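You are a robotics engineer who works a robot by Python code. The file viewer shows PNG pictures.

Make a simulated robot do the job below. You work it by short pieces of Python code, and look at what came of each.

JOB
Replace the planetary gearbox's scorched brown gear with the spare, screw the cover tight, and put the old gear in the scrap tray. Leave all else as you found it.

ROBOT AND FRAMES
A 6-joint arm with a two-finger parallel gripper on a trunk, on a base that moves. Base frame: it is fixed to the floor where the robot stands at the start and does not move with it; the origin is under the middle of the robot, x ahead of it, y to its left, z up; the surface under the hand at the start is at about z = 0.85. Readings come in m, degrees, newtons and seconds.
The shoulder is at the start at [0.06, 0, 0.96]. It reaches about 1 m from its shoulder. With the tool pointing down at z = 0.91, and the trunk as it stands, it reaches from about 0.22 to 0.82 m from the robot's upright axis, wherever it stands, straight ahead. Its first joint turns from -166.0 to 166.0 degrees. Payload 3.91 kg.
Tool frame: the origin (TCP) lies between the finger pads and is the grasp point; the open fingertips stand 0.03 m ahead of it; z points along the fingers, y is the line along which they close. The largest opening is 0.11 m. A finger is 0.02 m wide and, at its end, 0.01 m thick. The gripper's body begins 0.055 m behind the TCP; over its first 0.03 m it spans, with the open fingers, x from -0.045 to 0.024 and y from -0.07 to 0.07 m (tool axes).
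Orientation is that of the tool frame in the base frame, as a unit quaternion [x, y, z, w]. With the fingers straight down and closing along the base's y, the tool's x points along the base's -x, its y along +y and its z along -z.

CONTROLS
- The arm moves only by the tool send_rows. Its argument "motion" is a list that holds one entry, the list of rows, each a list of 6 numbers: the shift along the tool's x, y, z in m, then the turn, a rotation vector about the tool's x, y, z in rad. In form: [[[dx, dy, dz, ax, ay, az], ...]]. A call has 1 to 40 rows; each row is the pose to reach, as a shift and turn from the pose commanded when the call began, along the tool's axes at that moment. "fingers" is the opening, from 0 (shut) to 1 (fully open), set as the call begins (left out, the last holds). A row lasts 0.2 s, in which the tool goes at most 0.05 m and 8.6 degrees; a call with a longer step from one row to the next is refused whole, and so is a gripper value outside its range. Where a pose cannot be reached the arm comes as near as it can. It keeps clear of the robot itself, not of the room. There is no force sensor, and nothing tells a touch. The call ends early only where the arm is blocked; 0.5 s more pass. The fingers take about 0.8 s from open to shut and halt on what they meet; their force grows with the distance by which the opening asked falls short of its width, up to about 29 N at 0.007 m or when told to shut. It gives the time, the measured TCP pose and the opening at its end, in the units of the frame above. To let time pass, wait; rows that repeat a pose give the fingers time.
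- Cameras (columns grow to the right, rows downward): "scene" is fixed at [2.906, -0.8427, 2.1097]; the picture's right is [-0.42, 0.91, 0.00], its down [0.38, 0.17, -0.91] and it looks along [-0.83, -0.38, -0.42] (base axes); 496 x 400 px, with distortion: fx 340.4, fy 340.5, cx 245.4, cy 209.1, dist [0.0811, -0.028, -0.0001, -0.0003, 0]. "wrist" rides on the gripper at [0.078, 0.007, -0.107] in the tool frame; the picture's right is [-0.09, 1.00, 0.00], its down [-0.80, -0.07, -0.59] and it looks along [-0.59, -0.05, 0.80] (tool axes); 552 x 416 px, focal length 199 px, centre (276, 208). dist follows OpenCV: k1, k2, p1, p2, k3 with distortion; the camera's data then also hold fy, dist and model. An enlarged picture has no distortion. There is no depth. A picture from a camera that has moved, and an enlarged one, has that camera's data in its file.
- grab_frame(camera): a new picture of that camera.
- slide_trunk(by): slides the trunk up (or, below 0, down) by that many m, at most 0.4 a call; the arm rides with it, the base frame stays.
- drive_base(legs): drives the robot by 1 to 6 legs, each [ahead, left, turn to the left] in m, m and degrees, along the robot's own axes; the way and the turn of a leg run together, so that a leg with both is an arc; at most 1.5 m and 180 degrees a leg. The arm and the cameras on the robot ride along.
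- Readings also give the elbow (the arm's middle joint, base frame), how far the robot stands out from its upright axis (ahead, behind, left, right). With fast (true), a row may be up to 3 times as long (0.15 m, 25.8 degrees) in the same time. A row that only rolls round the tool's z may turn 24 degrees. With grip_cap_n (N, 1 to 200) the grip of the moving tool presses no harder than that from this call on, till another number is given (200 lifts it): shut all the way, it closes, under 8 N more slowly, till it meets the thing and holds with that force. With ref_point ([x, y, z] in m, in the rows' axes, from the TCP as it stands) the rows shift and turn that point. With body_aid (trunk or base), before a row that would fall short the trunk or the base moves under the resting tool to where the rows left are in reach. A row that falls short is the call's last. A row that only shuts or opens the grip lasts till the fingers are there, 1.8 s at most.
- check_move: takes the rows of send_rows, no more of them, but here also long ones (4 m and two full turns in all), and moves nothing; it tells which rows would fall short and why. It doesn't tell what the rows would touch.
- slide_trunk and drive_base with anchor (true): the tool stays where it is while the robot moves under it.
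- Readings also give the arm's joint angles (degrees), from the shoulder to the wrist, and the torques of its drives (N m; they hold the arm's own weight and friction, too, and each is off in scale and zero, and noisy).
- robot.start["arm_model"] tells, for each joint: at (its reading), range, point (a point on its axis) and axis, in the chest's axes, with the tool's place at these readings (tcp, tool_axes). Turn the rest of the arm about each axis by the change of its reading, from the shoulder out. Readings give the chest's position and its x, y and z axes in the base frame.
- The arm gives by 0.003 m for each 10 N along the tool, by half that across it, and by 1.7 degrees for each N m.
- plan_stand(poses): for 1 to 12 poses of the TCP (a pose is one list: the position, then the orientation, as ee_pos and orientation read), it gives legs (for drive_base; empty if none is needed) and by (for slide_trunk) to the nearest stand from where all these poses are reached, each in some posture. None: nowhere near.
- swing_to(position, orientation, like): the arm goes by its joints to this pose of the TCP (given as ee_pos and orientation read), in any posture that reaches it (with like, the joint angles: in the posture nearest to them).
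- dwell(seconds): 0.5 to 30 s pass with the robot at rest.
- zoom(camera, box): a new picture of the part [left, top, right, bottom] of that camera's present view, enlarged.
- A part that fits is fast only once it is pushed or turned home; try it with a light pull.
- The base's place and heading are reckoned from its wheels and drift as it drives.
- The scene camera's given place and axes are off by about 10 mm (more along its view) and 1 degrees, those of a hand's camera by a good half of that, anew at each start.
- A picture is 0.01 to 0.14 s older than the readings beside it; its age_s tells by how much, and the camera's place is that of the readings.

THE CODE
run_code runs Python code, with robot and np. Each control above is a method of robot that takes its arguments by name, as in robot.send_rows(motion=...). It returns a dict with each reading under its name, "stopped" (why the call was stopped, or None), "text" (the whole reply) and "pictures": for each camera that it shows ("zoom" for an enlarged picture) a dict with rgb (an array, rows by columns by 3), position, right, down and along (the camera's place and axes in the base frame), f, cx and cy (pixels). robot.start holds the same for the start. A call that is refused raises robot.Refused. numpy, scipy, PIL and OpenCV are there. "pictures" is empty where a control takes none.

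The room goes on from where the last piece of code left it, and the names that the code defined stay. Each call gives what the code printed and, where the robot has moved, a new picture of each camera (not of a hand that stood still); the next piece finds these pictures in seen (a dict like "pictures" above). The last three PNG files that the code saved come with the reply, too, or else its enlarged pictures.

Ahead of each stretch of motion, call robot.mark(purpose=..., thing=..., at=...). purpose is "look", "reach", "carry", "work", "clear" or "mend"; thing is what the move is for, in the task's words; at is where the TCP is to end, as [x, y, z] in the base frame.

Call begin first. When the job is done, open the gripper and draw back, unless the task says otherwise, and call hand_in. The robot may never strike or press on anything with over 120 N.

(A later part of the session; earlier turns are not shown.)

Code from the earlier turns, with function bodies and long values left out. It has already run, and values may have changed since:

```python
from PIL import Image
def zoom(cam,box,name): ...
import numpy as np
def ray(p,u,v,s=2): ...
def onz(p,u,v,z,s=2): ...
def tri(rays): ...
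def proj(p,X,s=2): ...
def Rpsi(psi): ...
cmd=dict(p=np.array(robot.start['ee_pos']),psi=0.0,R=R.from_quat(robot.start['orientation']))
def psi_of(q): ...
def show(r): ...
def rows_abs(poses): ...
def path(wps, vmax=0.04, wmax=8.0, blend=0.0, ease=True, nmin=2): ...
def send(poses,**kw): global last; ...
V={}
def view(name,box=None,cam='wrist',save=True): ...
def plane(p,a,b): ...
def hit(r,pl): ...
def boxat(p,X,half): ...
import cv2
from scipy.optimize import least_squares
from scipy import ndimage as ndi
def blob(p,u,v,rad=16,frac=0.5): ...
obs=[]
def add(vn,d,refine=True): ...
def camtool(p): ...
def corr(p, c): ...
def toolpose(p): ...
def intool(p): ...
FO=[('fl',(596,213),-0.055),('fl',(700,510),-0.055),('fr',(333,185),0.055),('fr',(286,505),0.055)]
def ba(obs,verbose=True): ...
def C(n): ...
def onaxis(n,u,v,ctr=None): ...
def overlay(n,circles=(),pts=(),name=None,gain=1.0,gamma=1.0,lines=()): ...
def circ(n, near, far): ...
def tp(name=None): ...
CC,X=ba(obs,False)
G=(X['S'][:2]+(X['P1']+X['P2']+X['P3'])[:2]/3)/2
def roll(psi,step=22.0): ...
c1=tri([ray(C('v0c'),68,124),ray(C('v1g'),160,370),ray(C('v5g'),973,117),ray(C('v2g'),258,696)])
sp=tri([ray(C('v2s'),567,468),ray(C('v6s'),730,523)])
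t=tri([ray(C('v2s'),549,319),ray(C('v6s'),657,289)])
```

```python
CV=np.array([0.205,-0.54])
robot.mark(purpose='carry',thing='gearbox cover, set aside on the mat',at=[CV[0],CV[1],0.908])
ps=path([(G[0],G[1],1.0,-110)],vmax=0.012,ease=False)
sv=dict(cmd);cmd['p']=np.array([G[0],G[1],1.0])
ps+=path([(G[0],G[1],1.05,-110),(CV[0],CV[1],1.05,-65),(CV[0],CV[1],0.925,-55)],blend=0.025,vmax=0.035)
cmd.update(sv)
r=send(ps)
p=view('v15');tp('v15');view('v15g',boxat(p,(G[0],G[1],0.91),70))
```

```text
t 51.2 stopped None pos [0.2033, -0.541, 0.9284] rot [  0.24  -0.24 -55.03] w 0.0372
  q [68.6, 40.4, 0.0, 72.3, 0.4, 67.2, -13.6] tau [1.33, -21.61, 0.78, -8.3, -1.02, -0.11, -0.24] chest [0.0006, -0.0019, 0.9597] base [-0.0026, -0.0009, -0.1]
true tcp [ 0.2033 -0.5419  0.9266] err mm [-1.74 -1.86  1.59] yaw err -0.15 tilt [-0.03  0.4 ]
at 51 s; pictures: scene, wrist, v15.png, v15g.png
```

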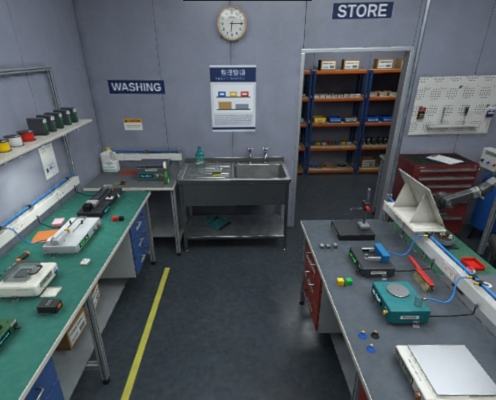

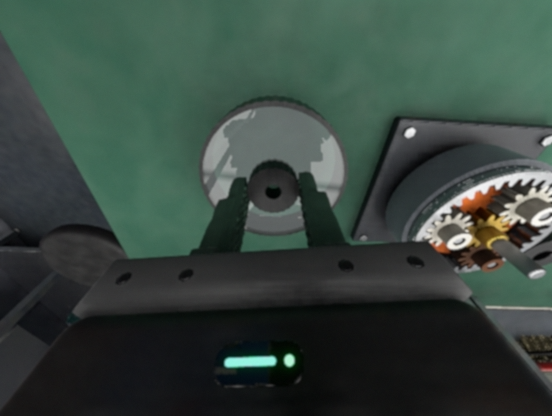

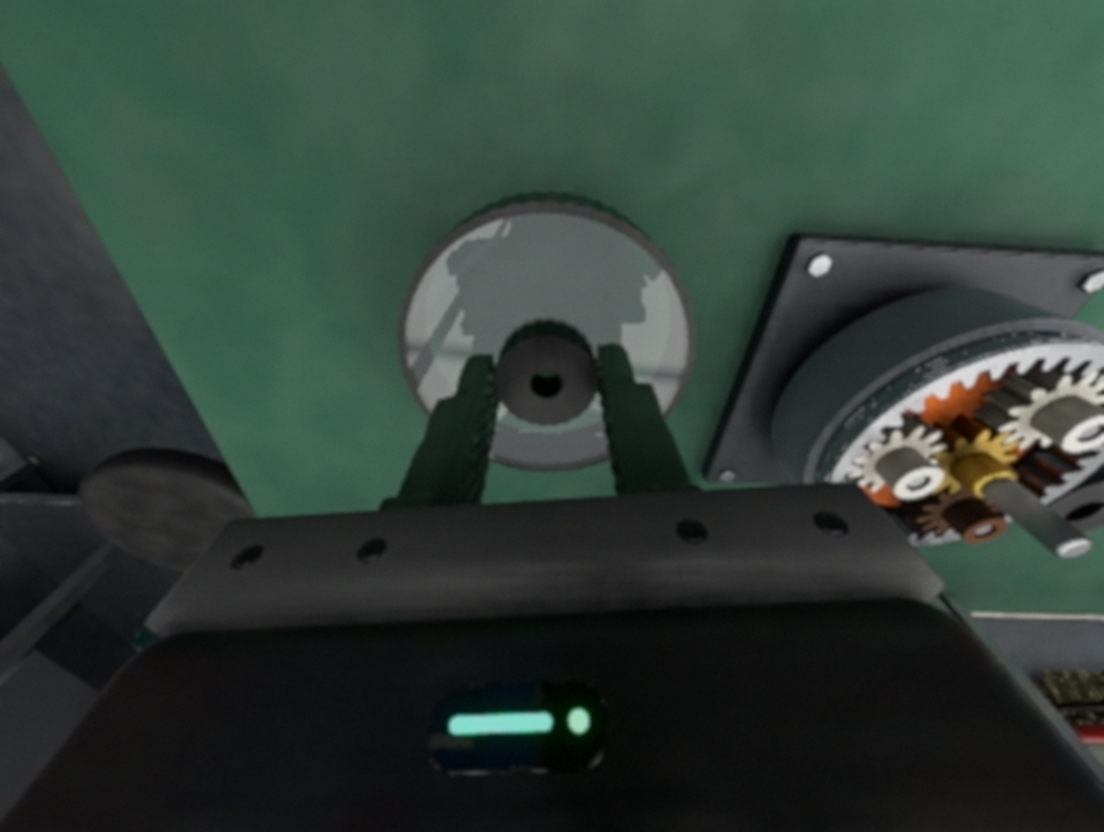

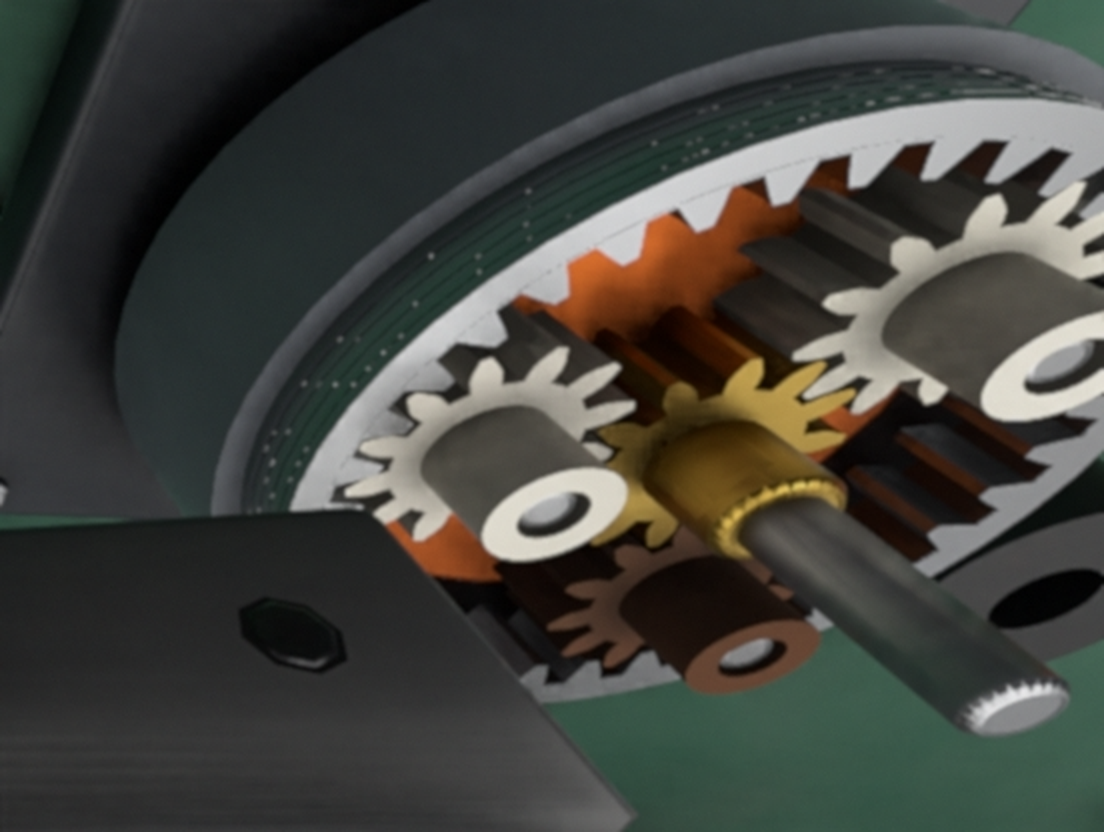

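```python
q=corr(intool(V['v14g']),CC)
for nm,uv in (('low',(545,57)),('top',(545,83))):
    o,d=ray(q,*uv);print(nm,o+d*(0.0564-o[0])/d[0])
o,d=ray(q,540,707);print('far top',o+d*(-0.0564-o[0])/d[0])
r=send(path([(CV[0],CV[1],0.9065,-55)],vmax=0.008))
tp();view('v16c',[190,85,360,245]);view('v16g',boxat(V['_t'],(G[0],G[1],0.91),70))
```

```text
low [0.0564 0.0062 0.0626]
top [0.0564 0.0063 0.0345]
far top [-0.0564 -0.0054  0.036 ]
t 52.3 stopped None pos [0.2048, -0.5401, 0.9099] rot [ -0.12  -0.12 -55.03] w 0.0372
  q [68.3, 41.7, 0.0, 73.4, -0.1, 64.6, -13.1] tau [0.92, -18.81, 0.82, -6.32, -0.73, -0.3, -0.07] chest [0.0005, -0.0014, 0.9598] base [-0.0026, -0.0009, -0.1]
true tcp [ 0.2045 -0.5401  0.9088] err mm [-0.53 -0.12  2.33] yaw err -0.08 tilt [-0.09 -0.08]
at 52 s; pictures: scene, wrist, v16c.png, v16g.png
```

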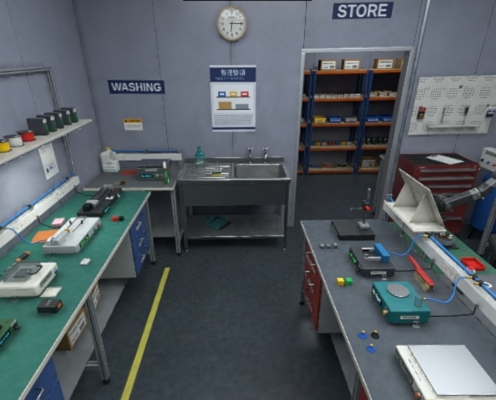

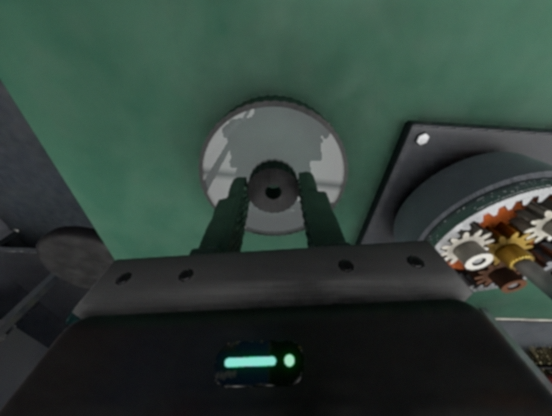

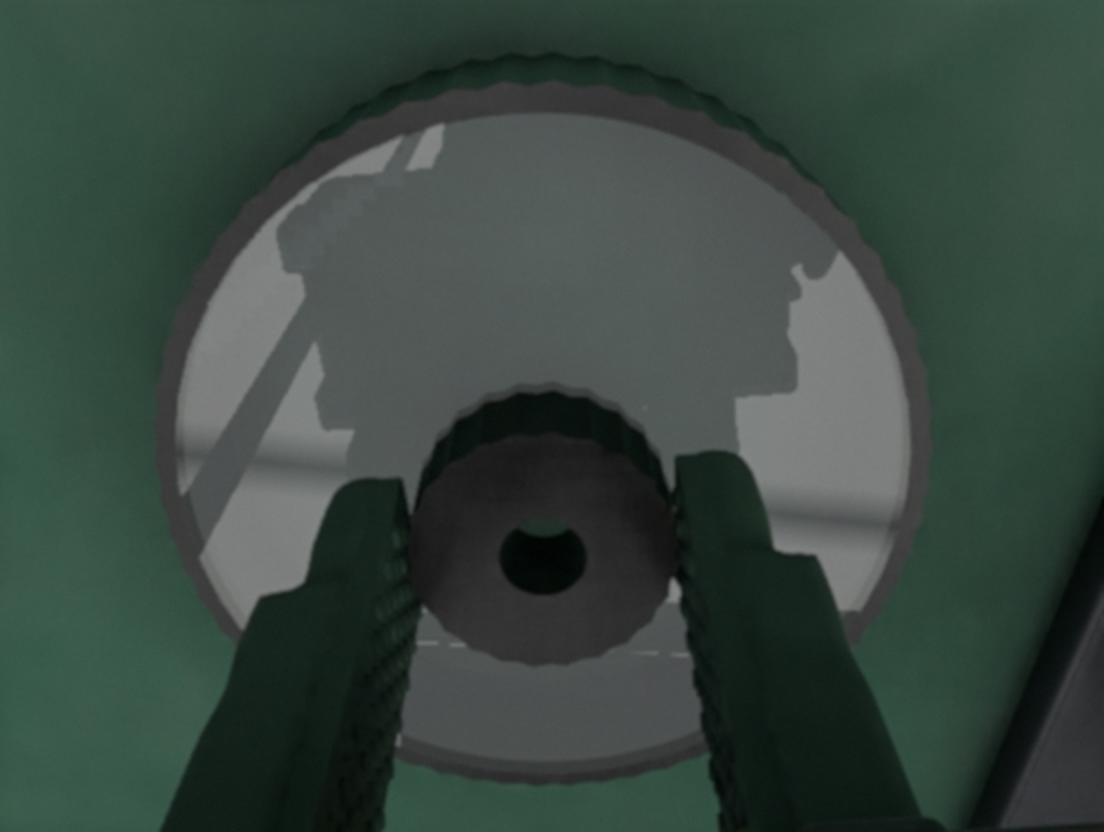

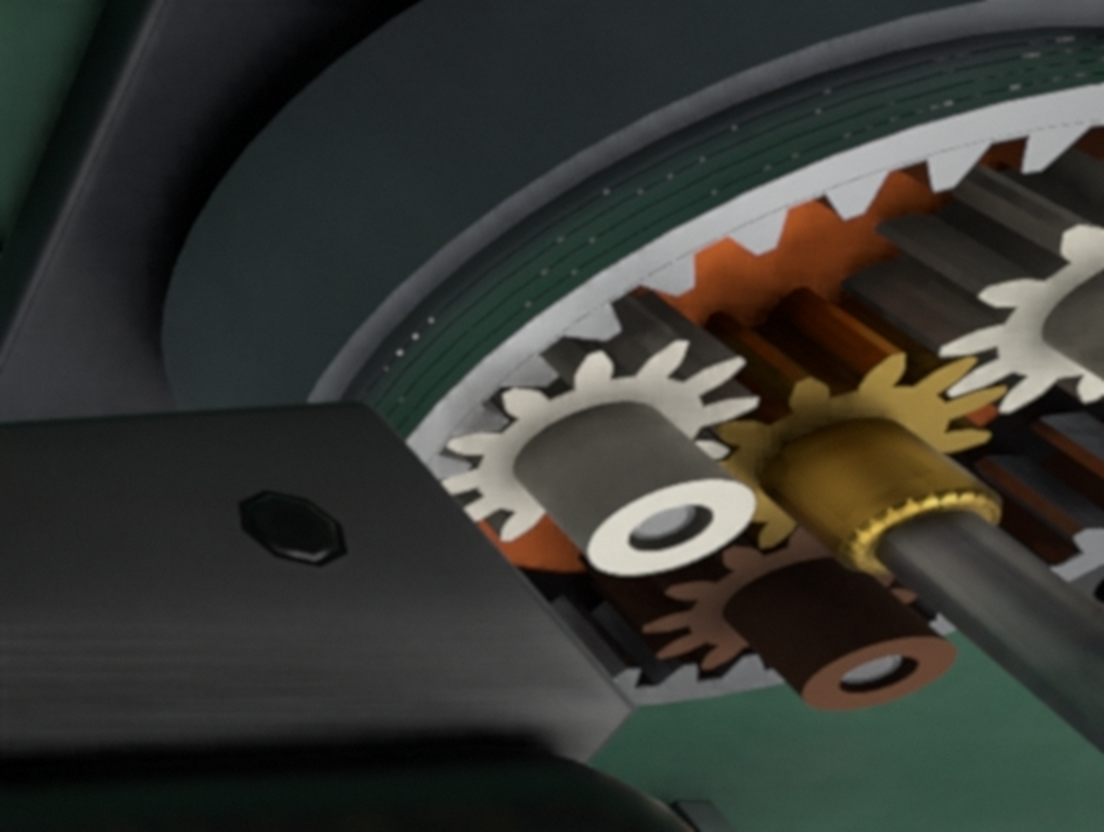

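```python
robot.mark(purpose='clear',thing='gearbox cover',at=[CV[0],CV[1],0.96])
r=send([((CV[0],CV[1],0.908),-55)]*3,fingers=0.48)
P3=X['P3'][:2].copy();psiG=float(np.degrees(np.arctan2(*(P3-G)[::-1])));print(psiG)
robot.mark(purpose='reach',thing='scorched brown gear',at=[P3[0],P3[1],0.9445])
r=send(path([(CV[0],CV[1],1.02,-52),(P3[0],P3[1],1.02,psiG),(P3[0],P3[1],0.985,psiG)],blend=0.03))
p=view('v17');tp('v17');view('v17g',boxat(p,(G[0],G[1],0.915),62));view('v17w',boxat(p,(G[0],G[1],0.89),105),save=False)
```

```text
t 52.9 stopped None pos [0.2044, -0.54, 0.9092] rot [  0.    -0.12 -55.03] w 0.0527
  q [68.3, 41.7, 0.0, 73.5, -0.1, 64.6, -13.2] tau [0.98, -22.22, 0.61, -7.43, -1.04, -0.18, -0.21] chest [0.0006, -0.0018, 0.9596] base [-0.0026, -0.0009, -0.1]
-33.51418592207534
t 55.5 stopped None pos [0.3897, -0.5032, 0.9838] rot [  0.    -0.23 -33.35] w 0.0527
  q [50.5, 42.2, 0.0, 59.4, 0.1, 78.0, -17.1] tau [1.28, -23.33, 0.99, -8.5, -1.02, -0.2, -0.21] chest [0.0015, -0.0014, 0.9604] base [-0.0026, -0.0009, -0.1]
true tcp [ 0.3889 -0.503   0.9839] err mm [-0.98 -0.48 -1.05] yaw err 0.28 tilt [-0.25 -0.03]
at 55 s; pictures: scene, wrist, v17.png, v17g.png
```

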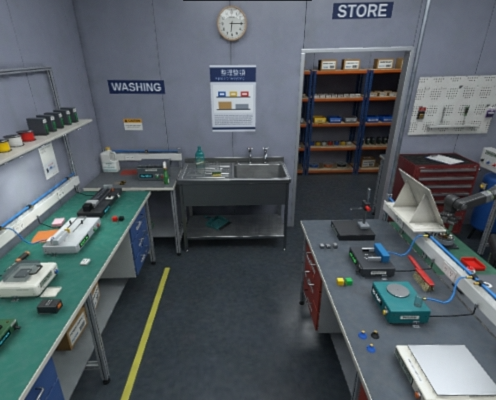

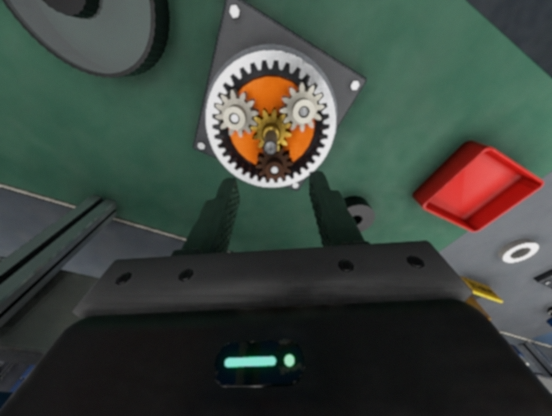

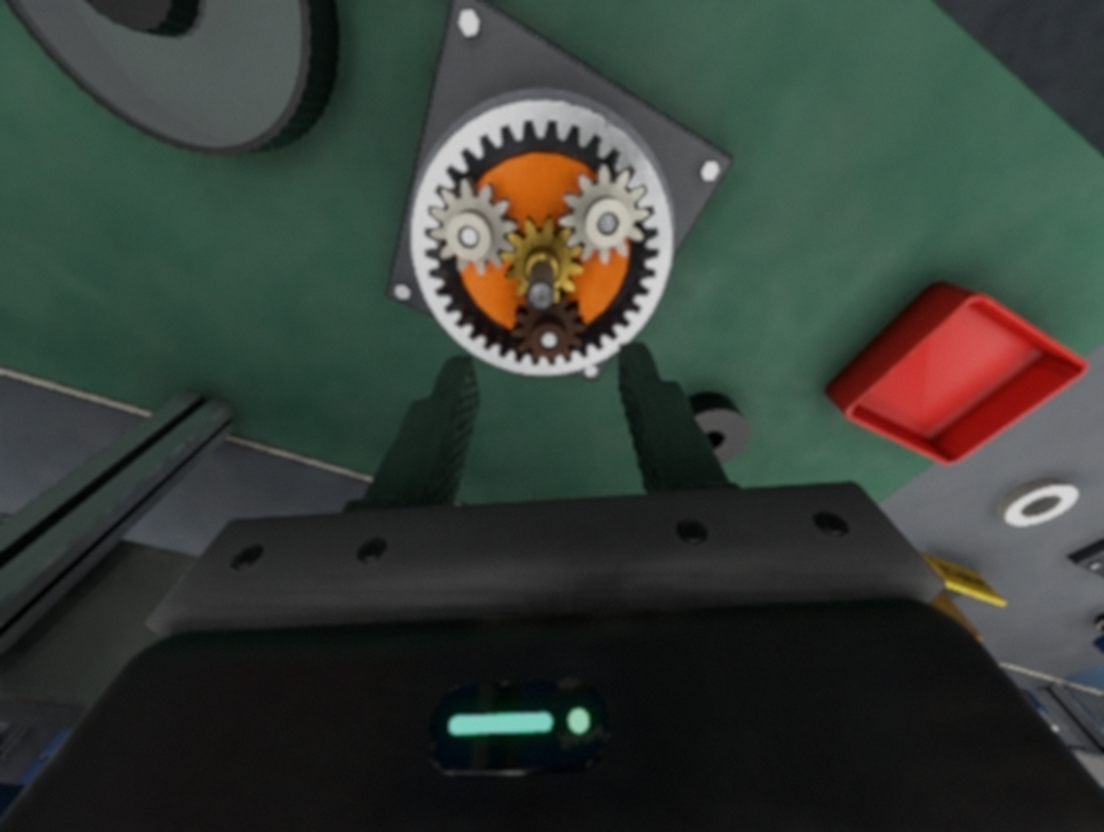

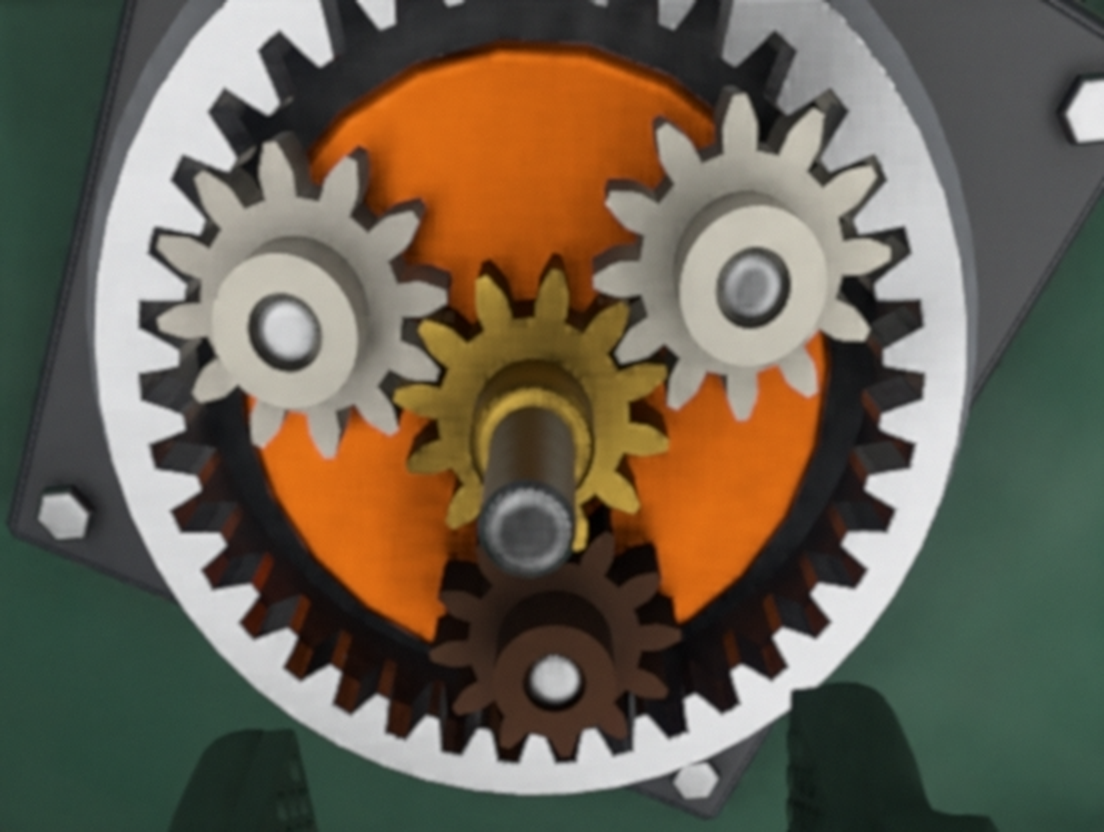

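```python
add('v17g',dict(B1=(65,515),B3=(696,780),P1=(286,329),P2=(753,286),P3=(555,680),S=(526,528)),refine=False)
add('v15g',dict(P1=(552,512),P3=(749,653),S=(1018,713)),refine=False)
CC,X=ba(obs)
print('hub top P1',tri([ray(C('v17g'),286,329),ray(C('v15g'),554,514)]),'brown',tri([ray(C('v17g'),555,682),ray(C('v15g'),752,657)]))
for a,b in [((268,141),(350,470)),((268,141),(413,395)),((358,150),(487,358)),((358,150),(413,395)),((419,208),(487,358)),((419,208),(563,348)),((447,297),(563,348)),((447,297),(619,363))]:
    print(a,b,tri([ray(C('v17g'),*a),ray(C('v15g'),*b)]))
```

```text
cam [ 2.0995 -0.9942  6.2171] [ 0.644   0.1306 -0.0155] sd [0.1767 0.3398 0.4064] [0.0429 0.0354 0.0482] ex [-0.0362  3.2385  0.9344]
B0 [ 0.2842 -0.4591  0.8656] [0.2372 0.2286 1.5966]
B1 [ 0.3383 -0.5662  0.8629] [0.1576 0.1873 0.7087]
B2 [ 0.3914 -0.4056  0.8632] [0.22   0.1977 0.8423]
B3 [ 0.4452 -0.5126  0.8629] [0.3106 0.3072 1.1059]
P1 [ 0.3381 -0.4995  0.9235] [0.1309 0.1176 0.5523]
P2 [ 0.3666 -0.4559  0.9241] [0.1754 0.1389 0.7133]
P3 [ 0.3901 -0.5027  0.9231] [0.1453 0.1309 0.5559]
S [ 0.3651 -0.4862  0.9517] [0.1402 0.1219 0.5381]
v0c res mm {'B1': (-0.31, -0.26), 'B2': (0.11, -0.16), 'S': (-0.68, -0.49), 'P1': (-0.36, 0.14), 'P2': (-0.1, 0.02)}
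v15g res mm {'P1': (0.04, -0.51), 'P3': (0.18, -0.26), 'S': (0.64, -0.45)}
v17g res mm {'B1': (0.03, -0.07), 'B3': (-0.06, 0.03), 'P1': (0.11, 0.07), 'P2': (0.01, -0.08), 'P3': (-0.18, -0.17), 'S': (-0.05, 0.17)}
v1g res mm {'B0': (0.28, -0.19), 'B1': (-0.08, -0.01), 'B2': (0.25, 0.0), 'S': (-0.46, -0.24), 'P1': (-0.21, -0.1), 'P2': (0.06, -0.04), 'P3': (-0.3, -0.15)}
v2g res mm {'B0': (0.03, 0.3), 'B1': (0.67, 0.25), 'B2': (0.22, 0.19), 'S': (0.08, 0.18), 'P1': (0.19, 0.31), 'P2': (-0.01, 0.14), 'P3': (0.14, 0.35)}
v3g res mm {'B2': (0.2, 0.22), 'B3': (-0.05, -0.04), 'S': (0.2, -0.56), 'P2': (-0.09, -0.06), 'P3': (0.34, -0.46), 'P1': (0.07, -0.37)}
v4g res mm {'B1': (0.1, 0.43), 'P3': (0.17, 0.52), 'P1': (0.23, 0.72), 'S': (0.04, 0.47)}
hub top P1 (array([ 0.3379, -0.4996,  0.9243]), [np.float64(0.00025611507185581206), np.float64(0.0002561150718558602)]) brown (array([ 0.3904, -0.5029,  0.9237]), [np.float64(0.00021641681528606463), np.float64(0.0002164168152859915)])
(268, 141) (350, 470) (array([ 0.3226, -0.5006,  0.9129]), [np.float64(0.01014045203759047), np.float64(0.010140452037590285)])
(268, 141) (413, 395) (array([ 0.3233, -0.4951,  0.9099]), [np.float64(0.004142139033938866), np.float64(0.004142139033938861)])
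(358, 150) (487, 358) (array([ 0.3303, -0.4876,  0.9069]), [np.float64(0.0035475414278542516), np.float64(0.003547541427854269)])
(358, 150) (413, 395) (array([ 0.33  , -0.4923,  0.9046]), [np.float64(0.00787756633541995), np.float64(0.007877566335419904)])
(419, 208) (487, 358) (array([ 0.3394, -0.4878,  0.9001]), [np.float64(0.00421389016633655), np.float64(0.004213890166336789)])
(419, 208) (563, 348) (array([ 0.3391, -0.4839,  0.9061]), [np.float64(0.0013638483453017576), np.float64(0.0013638483453017605)])
(447, 297) (563, 348) (array([ 0.3489, -0.4866,  0.8996]), [np.float64(0.0008493917173799893), np.float64(0.000849391717379682)])
(447, 297) (619, 363) (array([ 0.3482, -0.4846,  0.9066]), [np.float64(0.0015840326216963302), np.float64(0.0015840326216964198)])
at 55 s; pictures: none, as the robot has not moved
```

```python
def ba2(obs,verbose=True):
    names=sorted({k for _,k,_ in obs if sum(1 for o in obs if o[1]==k)>1})
    ob=[o for o in obs if o[1] in names];vs=sorted({o[0] for o in ob})
    X0=[tri([ray(V[v],*b) for v,kk,b in obs if kk==k])[0] for k in names];nX=3*len(names)
    def res(x):
        c=x[:6];X=x[6:6+nX].reshape(-1,3);E=x[6+nX:].reshape(-1,6);out=[]
        Cc={v:corr(V[v],c+E[i]) for i,v in enumerate(vs)}
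        for v,k,b in ob:
            P=X[names.index(k)];dz=(P-Cc[v]['position'])@Cc[v]['along']
            out+=list((proj(Cc[v],P)-b)/2/Cc[v]['f']*dz/0.00015)
        F=[]
        for vn,uv,y in FO:
            o,d=ray(corr(intool(V[vn]),c),*uv);F.append(o+d*(y-o[1])/d[1])
        F=np.array(F)
        ex=[(F[:,2].mean()-0.03)/0.0003,(F[:2,2].mean()-F[2:,2].mean())/0.0005,F[:,0].mean()/0.0005]
        return np.r_[out,ex,c[:3]/0.005,c[3:6]/np.radians(0.6),(E[:,:3]/0.0005).ravel(),(E[:,3:]/np.radians(0.1)).ravel()]
    s=least_squares(res,np.r_[np.zeros(6),np.ravel(X0),np.zeros(6*len(vs))],x_scale=0.001)
    X=dict(zip(names,s.x[6:6+nX].reshape(-1,3)));E=dict(zip(vs,s.x[6+nX:].reshape(-1,6)))
    if verbose:
        print('cam',s.x[:3]*1000,np.degrees(s.x[3:6]),'rms',np.sqrt(np.mean(s.fun[:2*len(ob)]**2))*0.15,'ex',s.fun[2*len(ob):2*len(ob)+3])
        print(X)
        for v in vs: print(v,E[v][:3]*1000,np.degrees(E[v][3:]))
    return s.x[:6],X,E
CC,X,EE=ba2(obs)
def C(n): return corr(V[n],CC+EE.get(n,0))
def rect(p,ctr,z,half=0.06,res=0.00012):
    n=int(2*half/res);a=(np.arange(n)-n/2+0.5)*res
    xx,yy=np.meshgrid(ctr[0]+a,ctr[1]-a)
    D=np.stack([xx,yy,np.full_like(xx,z)],-1)-p['position'];w=D@p['along']
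    u=p['cx']+p['f']*(D@p['right'])/w;v=p['cy']+p['f']*(D@p['down'])/w
    return cv2.remap(p['rgb'],u.astype('f4'),v.astype('f4'),cv2.INTER_CUBIC)
def sample(p,P):
    D=P-p['position'];w=D@p['along'];u=p['cx']+p['f']*(D@p['right'])/w;v=p['cy']+p['f']*(D@p['down'])/w
    return np.stack([ndi.map_coordinates(p['rgb'][...,k].astype(float),[v,u],order=1,mode='nearest') for k in range(3)],-1)
def gearline(c,z,ph,N=12,r0=0.012,r1=0.0175):
    L=[]
    for k in range(N):
        a=np.radians(ph+360/N*k)
        for r_,da in ((r0,-7.5),(0.015,-6.5),(r1,-2),(r1,2),(0.015,6.5),(r0,7.5)):
            t=a+np.radians(da);L.append([c[0]+r_*np.cos(t),c[1]+r_*np.sin(t),z])
    return L+[L[0]]
G=(X['P1']+X['P2']+X['P3'])[:2]/3;P3=X['P3'][:2].copy();print(G,P3)
p=C('v17g')
for z in (0.910,0.911,0.912,0.913):
    T=np.array([onz(p,*uv,z)[:2] for uv in [(268,141),(358,150),(419,208),(447,297),(394,432),(329,457),(260,445),(195,396),(158,320),(159,240),(200,173)]])
    A=np.c_[2*T,np.ones(len(T))];s=np.linalg.lstsq(A,(T**2).sum(1),rcond=None)[0];print(z,'P1 ctr off',(s[:2]-X['P1'][:2])*1000,'r',np.sqrt(s[2]+s[:2]@s[:2]))
tips=[(604,533),(658,577),(683,635),(668,694),(567,758),(505,747),(456,712),(431,654),(443,592)]
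T=np.array([onz(p,*uv,0.912)[:2] for uv in tips]);ang=np.degrees(np.arctan2(*(T-P3).T[::-1]));print(ang%30,np.linalg.norm(T-P3,axis=1))
Image.fromarray(rect(p,G,0.912)).save('rect.png')
```

```text
cam [ 0.9789 -0.9431  6.1167] [0.5363 0.3044 0.0035] rms 0.08226558224157207 ex [-0.0654  0.401   1.25  ]
{'B0': array([ 0.2848, -0.4596,  0.8647]), 'B1': array([ 0.3384, -0.5661,  0.8643]), 'B2': array([ 0.3917, -0.406 ,  0.8637]), 'B3': array([ 0.4456, -0.5129,  0.8633]), 'P1': array([ 0.3382, -0.4997,  0.9243]), 'P2': array([ 0.3669, -0.4563,  0.9242]), 'P3': array([ 0.3901, -0.5026,  0.9242]), 'S': array([ 0.3651, -0.4863,  0.9527])}
v0c [-0.4082 -0.0819  0.2083] [ 0.0424 -0.0288 -0.0352]
v15g [-0.0958 -0.3543 -0.6695] [-0.029   0.0687 -0.0294]
v17g [ 0.7161  0.254  -0.0138] [ 0.0451 -0.0988  0.0492]
v1g [-0.1723 -0.2417 -0.1612] [ 0.0039 -0.0136  0.0235]
v2g [ 0.0827 -0.0527  0.2941] [-0.0041  0.062   0.0413]
v3g [ 0.4105 -0.5237  0.0465] [0.0384 0.0663 0.0252]
v4g [ 0.532   0.4434 -0.1158] [-0.0172  0.0751 -0.0521]
[ 0.3651 -0.4862] [ 0.3901 -0.5026]
0.91 P1 ctr off [ 0.1373 -0.647 ] r 0.017797041462573895
0.911 P1 ctr off [ 0.0939 -0.3867] r 0.017695342409276536
0.912 P1 ctr off [ 0.0505 -0.1264] r 0.017593643355962217
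0.913 P1 ctr off [0.0071 0.1339] r 0.017491944302649682
[28.4899 24.8837 24.0889 24.5451 26.7611 27.7094 29.3098 28.5141 27.1355] [0.0164 0.0165 0.0176 0.0179 0.0185 0.0182 0.018  0.0174 0.0167]
at 55 s; pictures: rect.png
```

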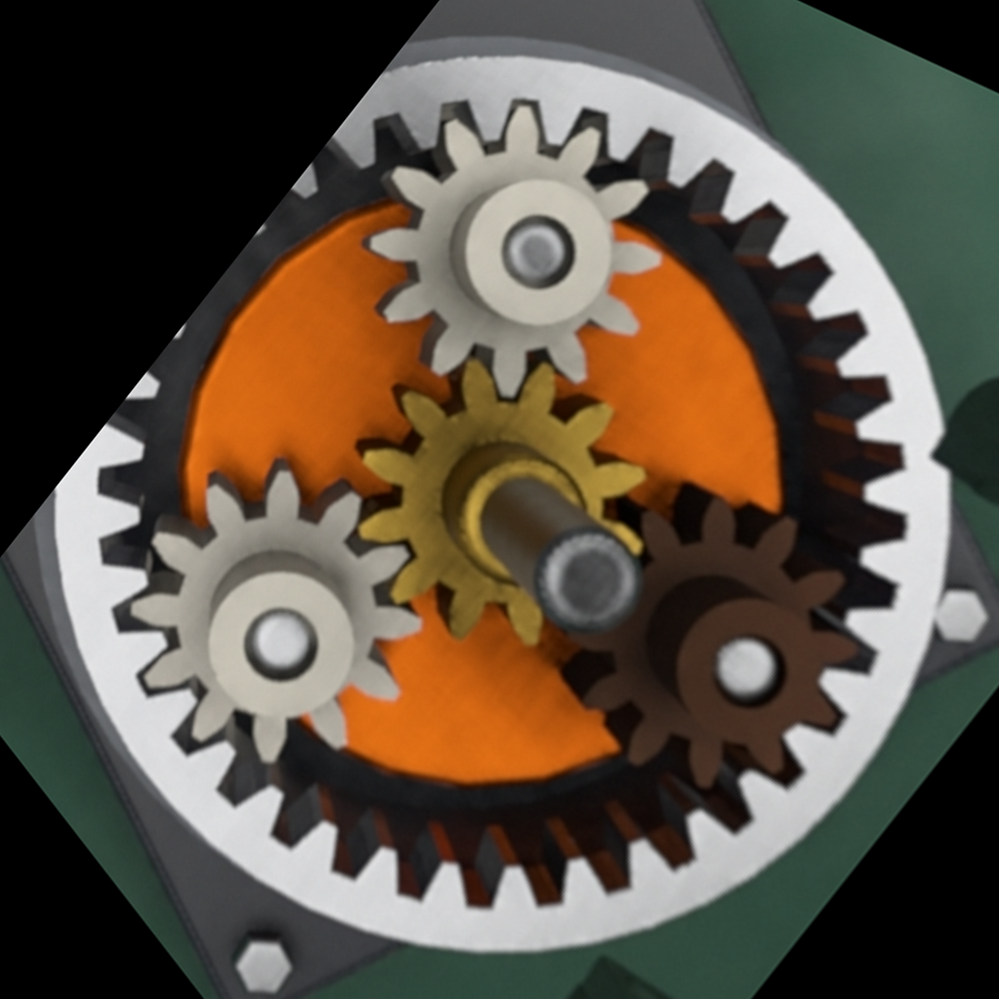

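```python
cmd['p']=cmd['p']+np.array([-0.0005,0,0])
r=send(path([(P3[0],P3[1],0.9448,psiG)],vmax=0.012),fingers=0.3)
p=view('v18',save=False);tp('v18');view('v18g',boxat(p,(P3[0],P3[1],0.92),50))
q=corr(intool(V['v18g']),CC)
overlay('v18g',circles=[((*P3,0.9245),0.009,'yellow')],pts=[((*P3,0.9242),'red')],gamma=0.7)
```

```text
t 56.7 stopped None pos [0.3905, -0.5035, 0.945] rot [  0.    -0.12 -33.35] w 0.0332
  q [50.4, 44.4, 0.0, 62.1, 0.1, 73.3, -17.0] tau [1.09, -22.32, 1.01, -8.54, -1.08, -0.37, -0.21] chest [0.0015, -0.0013, 0.9604] base [-0.0026, -0.0009, -0.1]
true tcp [ 0.3907 -0.504   0.9466] err mm [ 0.55 -1.35  1.83] yaw err 0.15 tilt [-0.19  0.16]
at 57 s; pictures: scene, wrist, v18g.png, v18g_o.png
```

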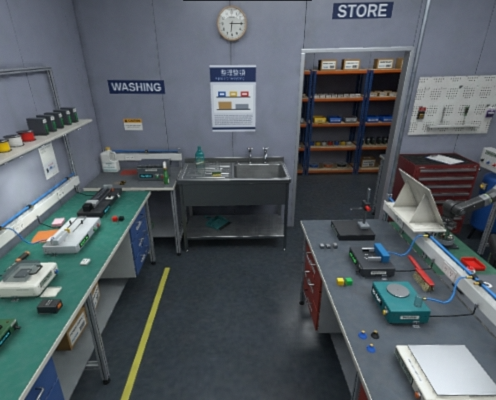

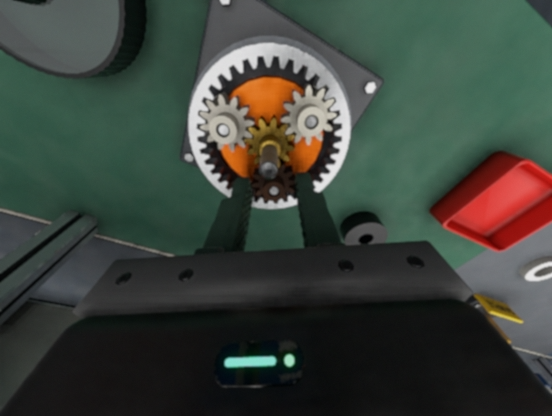

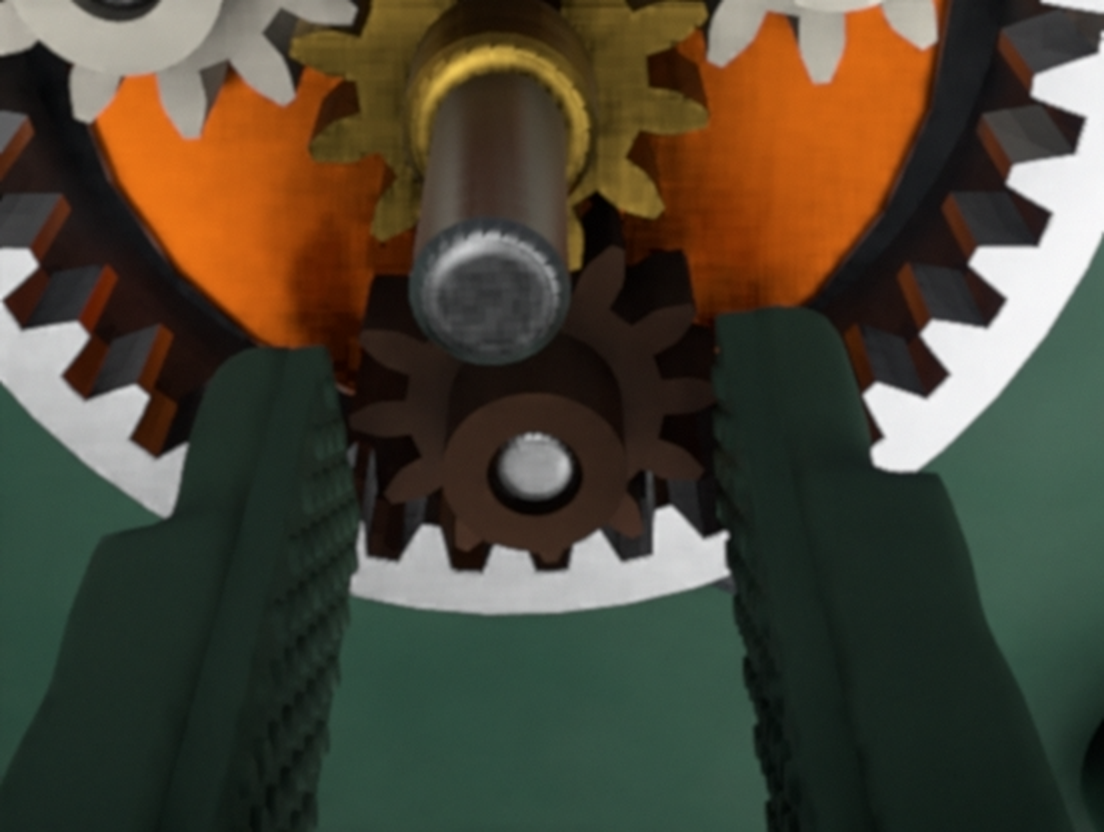

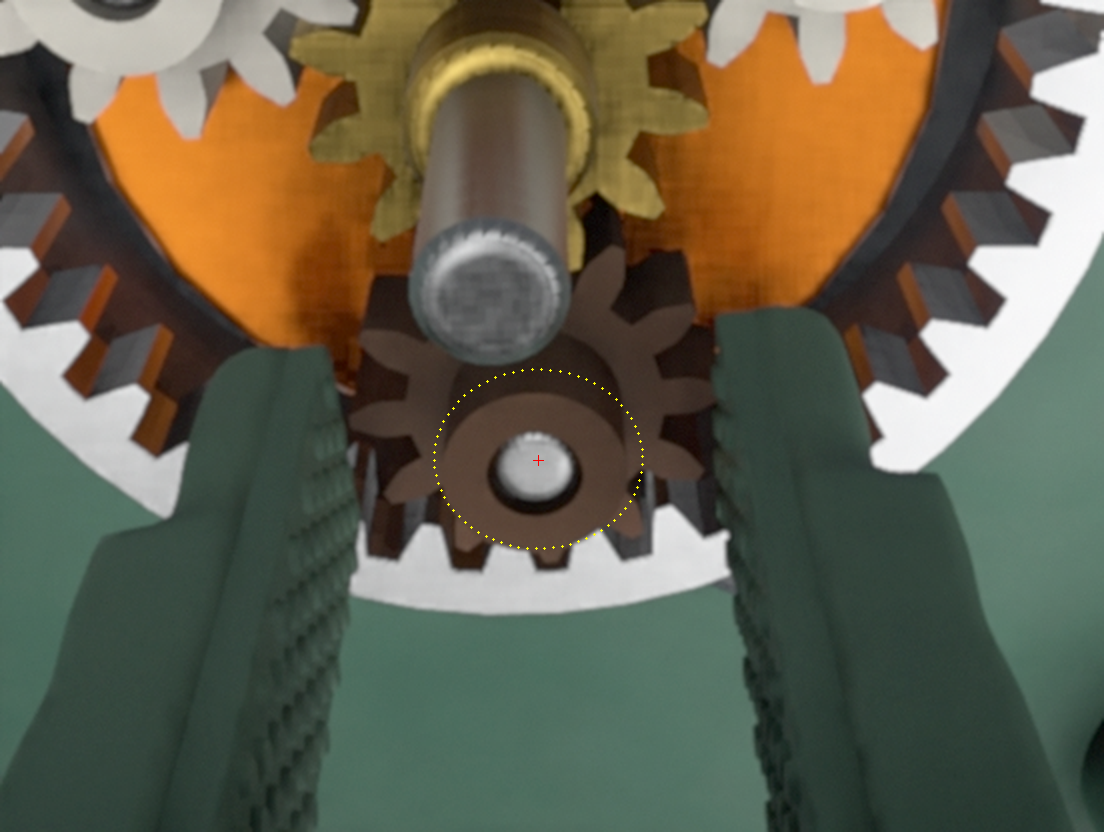

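```python
r=send([(cmd['p'],cmd['psi'])],fingers=0.0)
view('v19g',boxat(V['v18'],(P3[0],P3[1],0.92),50));tp('v19g')
robot.mark(purpose='carry',thing='scorched brown gear, off its pin',at=[P3[0],P3[1],0.985])
r=send(path([(P3[0],P3[1],0.985,psiG)],vmax=0.009))
p=view('v20',save=False);tp('v20');view('v20g',boxat(p,(G[0]+0.008,G[1]-0.005,0.92),66));view('v20w',boxat(p,(G[0],G[1],0.89),105),save=False)
```

```text
t 58.0 stopped None pos [0.3902, -0.5032, 0.9451] rot [  0.12  -0.23 -33.35] w 0.0143
  q [50.4, 44.3, 0.0, 62.2, 0.1, 73.3, -17.0] tau [1.93, -23.62, 0.72, -7.9, -1.11, 0.13, -0.28] chest [0.0016, -0.0015, 0.9604] base [-0.0026, -0.0009, -0.1]
true tcp [ 0.3904 -0.5037  0.9468] err mm [ 0.23 -1.06  1.98] yaw err 0.16 tilt [-0.22  0.17]
t 59.5 stopped None pos [0.3922, -0.5017, 0.9876] rot [  0.12  -0.12 -33.46] w 0.0143
  q [50.4, 42.1, 0.0, 59.0, 0.1, 78.7, -17.0] tau [0.64, -22.24, 0.9, -8.6, -1.17, -0.1, -0.16] chest [0.0015, -0.0014, 0.9604] base [-0.0026, -0.0009, -0.1]
true tcp [ 0.3916 -0.5026  0.9879] err mm [1.49 0.07 2.92] yaw err 0.14 tilt [-0.09  0.05]
at 60 s; pictures: scene, wrist, v19g.png, v20g.png
```

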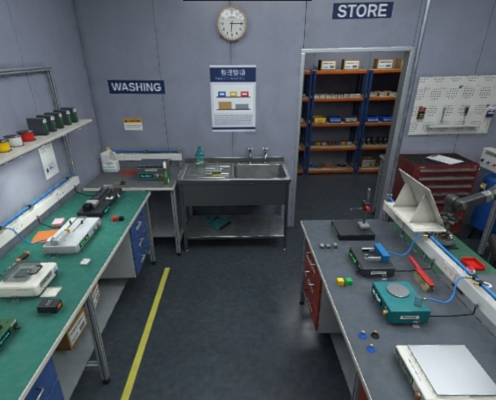

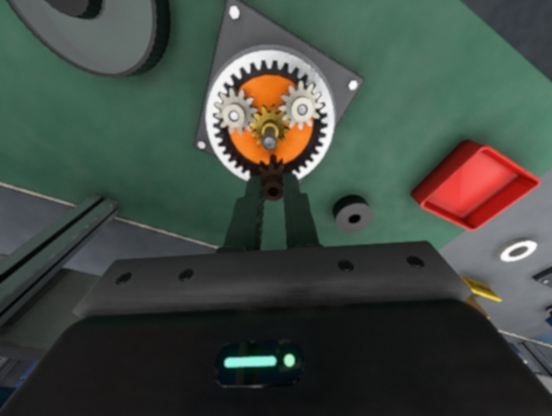

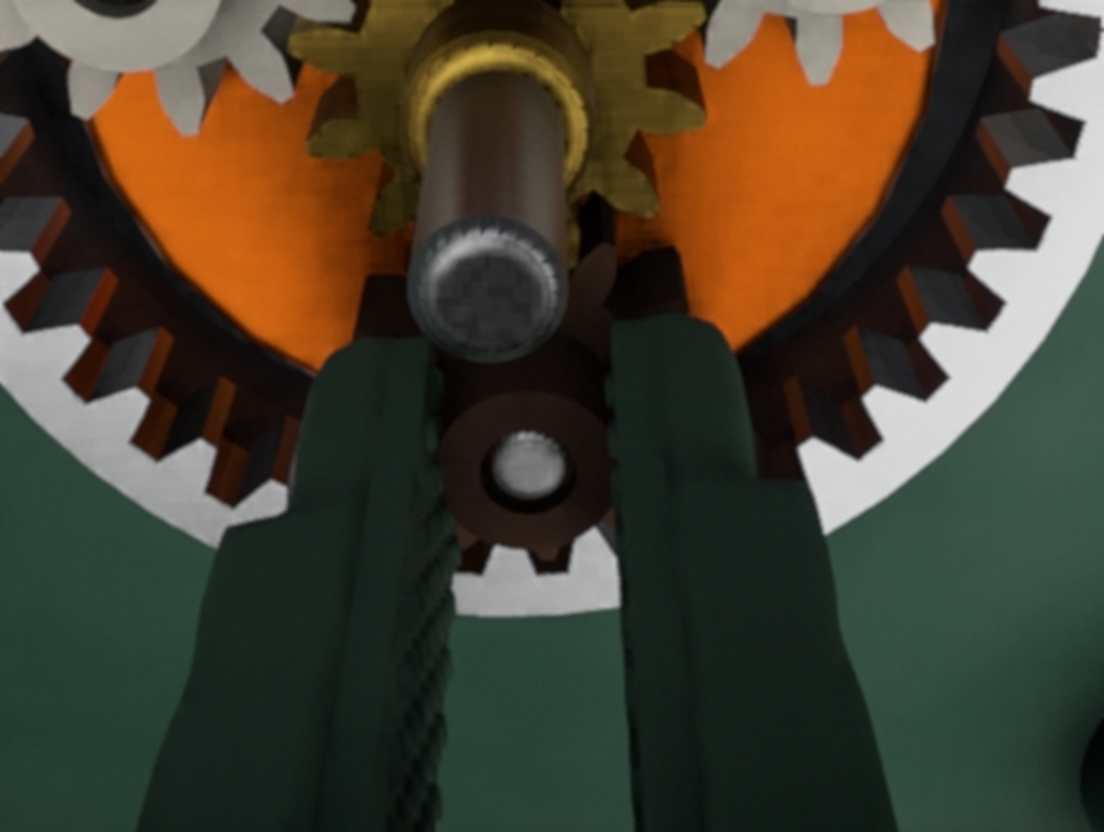

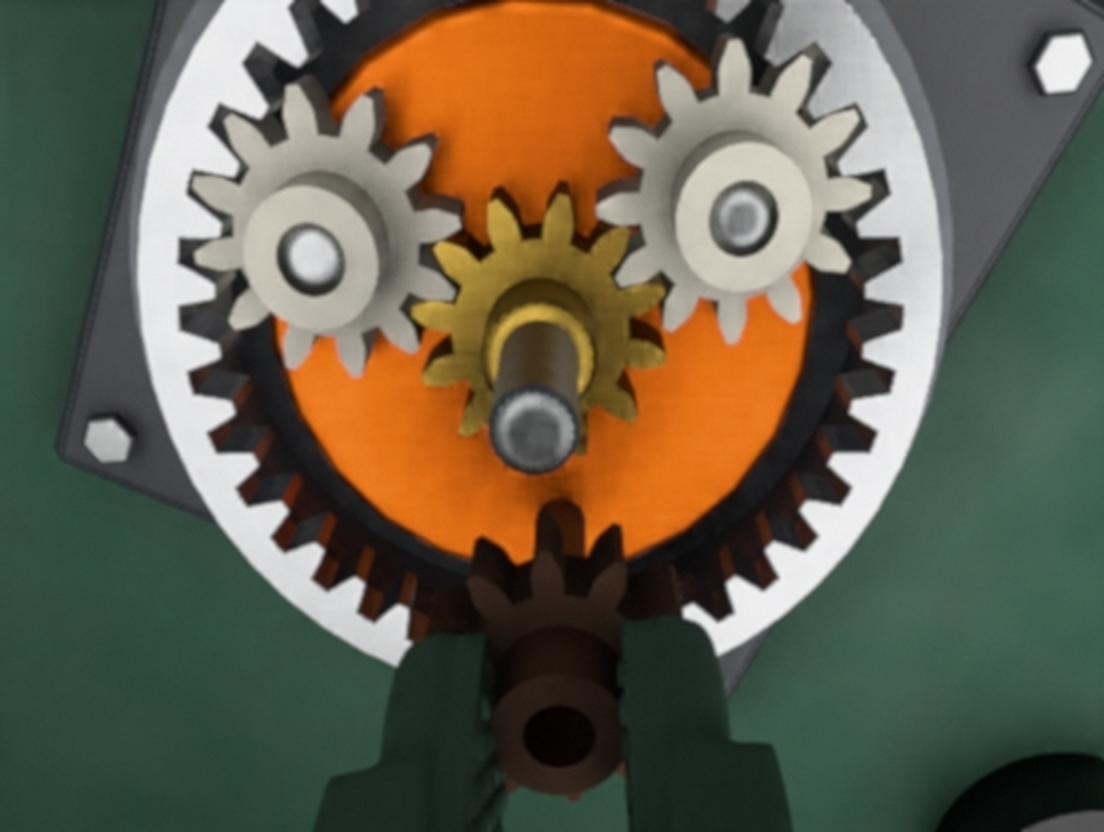

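```python
a=onz(C('v2'),240,437,0.85);b=onz(C('v2'),1040,470,0.85);th=np.arctan2(*(b-a)[1::-1]);print('bench dir',np.degrees(th),a,b)
a=onz(C('v3'),980,5,0.85);b=onz(C('v3'),797,390,0.85);print(np.degrees(np.arctan2(*(a-b)[1::-1])))
th=np.radians(26.6);U=np.array([np.cos(th),np.sin(th),0]);N=np.array([np.sin(th),-np.cos(th),0])
def un(P): P=np.r_[P,0][:3];return np.array([P@U,P@N,P[2]])
def sect(L):
    rs=[]
    for p,uv in L:
        o,d=ray(p,*uv);o=un(o);d=un(d);o[0]=0;d[0]=0;rs.append((o,d/np.linalg.norm(d)))
    A=np.zeros((3,3));bb=np.zeros(3)
    for o,d in rs: M=np.eye(3)-np.outer(d,d);A+=M;bb+=M@o
    x=np.linalg.lstsq(A,bb,rcond=None)[0];return x[1:],np.round([np.linalg.norm(np.cross(x-o,d)) for o,d in rs],4)
print('gearbox',un(G),'spare',un([0.7206,-0.4922]),'back edge',un(a))
print('rail bottom front',sect([(C('v2'),(1000,529)),(C('v3'),(980,270)),(C('v6'),(1050,627)),(C('v1'),(10,183))]))
print('shelf front',sect([(C('v3'),(1020,487)),(C('v1'),(100,372)),(C('v0'),(200,470))]))
for n in ('v0','v1','v2','v3','v6','v10','v17'): print(n,un(V[n]['position']))
view('s4',[395,205,470,275],cam='scene')
print(robot.plan_stand(poses=[[0.7206,-0.4922,0.895,*Rpsi(-63).as_quat()]])['text'])
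```

```text
bench dir 26.82189758604987 [ 0.151  -0.8553  0.85  ] [ 1.023  -0.4144  0.85  ]
27.226055525982403
gearbox [0.1087 0.5982 0.    ] spare [0.4239 0.7628 0.    ] back edge [0.2506 0.8316 0.85  ]
rail bottom front (array([0.8394, 0.9365]), array([0.001 , 0.0007, 0.0001, 0.0001]))
shelf front (array([0.7366, 1.0824]), array([0.0002, 0.0003, 0.0005]))
v0 [-0.1243  0.4784  1.2569]
v1 [-0.0067  0.532   1.2353]
v2 [0.0945 0.5153 1.2172]
v3 [0.1834 0.5943 1.1701]
v6 [0.1228 0.5222 1.0716]
v10 [0.1607 0.5406 1.0748]
v17 [0.0893 0.5527 1.0903]
legs: [[0.15, -0.15, 0.0]]
by: 0.0
at 60 s; pictures: scene, wrist, s4.png
```

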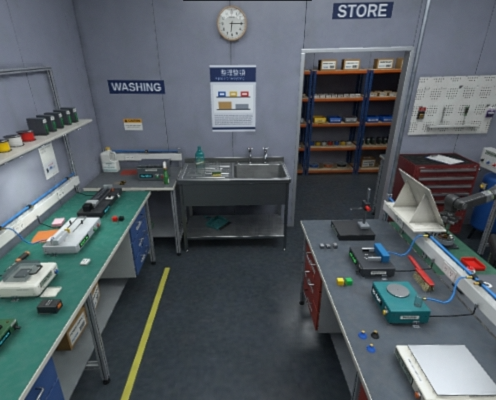

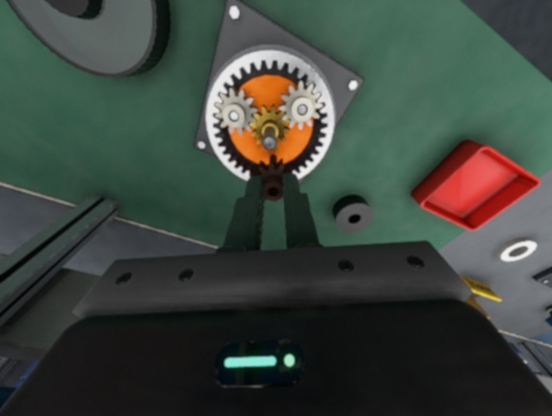

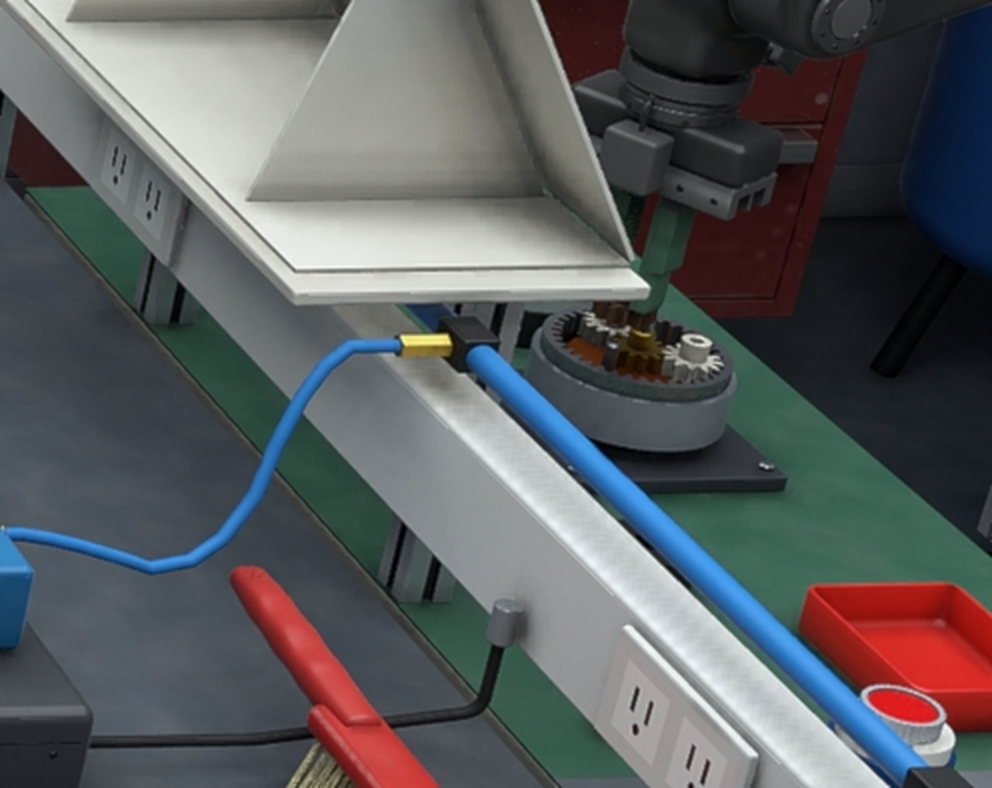

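```python
print('pipe',sect([(C('v2'),(100,617)),(C('v2'),(1050,641)),(C('v0'),(50,447))]))
print('rail top',sect([(C('v2'),(1000,591)),(C('v2'),(120,563)),(C('v0'),(40,366))]))
# correct the scene camera from known points
tr=[onz(C('v2'),*a,0.880) for a in [(874,158),(1017,170),(940,291),(820,285)]]
print('tray',tri([ray(C('v2'),874,158),ray(C('v1b'),850,342),ray(C('v17'),980,297)]),tri([ray(C('v2'),820,285),ray(C('v1b'),555,465),ray(C('v17'),848,412)]))
Ks=[('s4',(766,464),X['B2']),('s4',(697,341),np.r_[X['P2'][:2],0.9245]),('s4',(809,585),tr[3]),('s4',(950,583),tr[0])]
def rs(c): return np.r_[np.ravel([(proj(corr(V[n],c),P)-uv)/3 for n,uv,P in Ks]),c[:3]/0.012,c[3:]/np.radians(1)]
s=least_squares(rs,np.zeros(6),x_scale=0.001);SC=s.x;print(s.fun)
def onn(p,u,v,n0):
    o,d=ray(p,u,v);return un(o+d*(n0-o@N)/(d@N))
ps=corr(V['s4'],SC)
print('shelf corner',onn(ps,648,292,0.7366),'manual corner',onn(ps,632,260,0.745))
print('pipe scene',[onn(ps,640,520,n0) for n0 in (0.81,0.83,0.85)],'fitting',onn(ps,465,340,0.84))
print('post',un(onz(C('v2'),695,440,0.85)),un(onz(C('v10'),985,355,0.85)))
print('sample',un(onz(C('v2'),985,385,0.86)),un(onz(C('v2'),935,447,0.86)))
```

```text
pipe (array([0.824 , 1.0632]), array([0.0004, 0.0004, 0.    ]))
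rail top (array([0.9064, 0.969 ]), array([0.0001, 0.0001, 0.    ]))
tray (array([ 0.522 , -0.3246,  0.8839]), [np.float64(0.0018292087546645716), np.float64(0.0006359640150774461), np.float64(0.0012474324251299652)]) (array([ 0.5637, -0.3989,  0.8798]), [np.float64(0.0021097054844525704), np.float64(0.0004874785959996715), np.float64(0.0016491472244981647)])
[ 0.1445  0.5066  0.2031  1.1404 -1.3185 -0.5406  0.9684 -1.0593 -0.1977
 -0.4064  0.5089 -0.5198 -0.4929 -0.6691]
shelf corner [0.3026 0.7366 1.0602] manual corner [0.2938 0.745  1.0761]
pipe scene [array([0.4538, 0.81  , 1.0042]), array([0.482, 0.83 , 1.022]), array([0.5102, 0.85  , 1.0397])] fitting [0.3116 0.84   1.0348]
post [0.2829 0.8059 0.85  ] [0.2834 0.8043 0.85  ]
sample [0.5589 0.7074 0.86  ] [0.56  0.792 0.86 ]
at 60 s; pictures: none, as the robot has not moved
```

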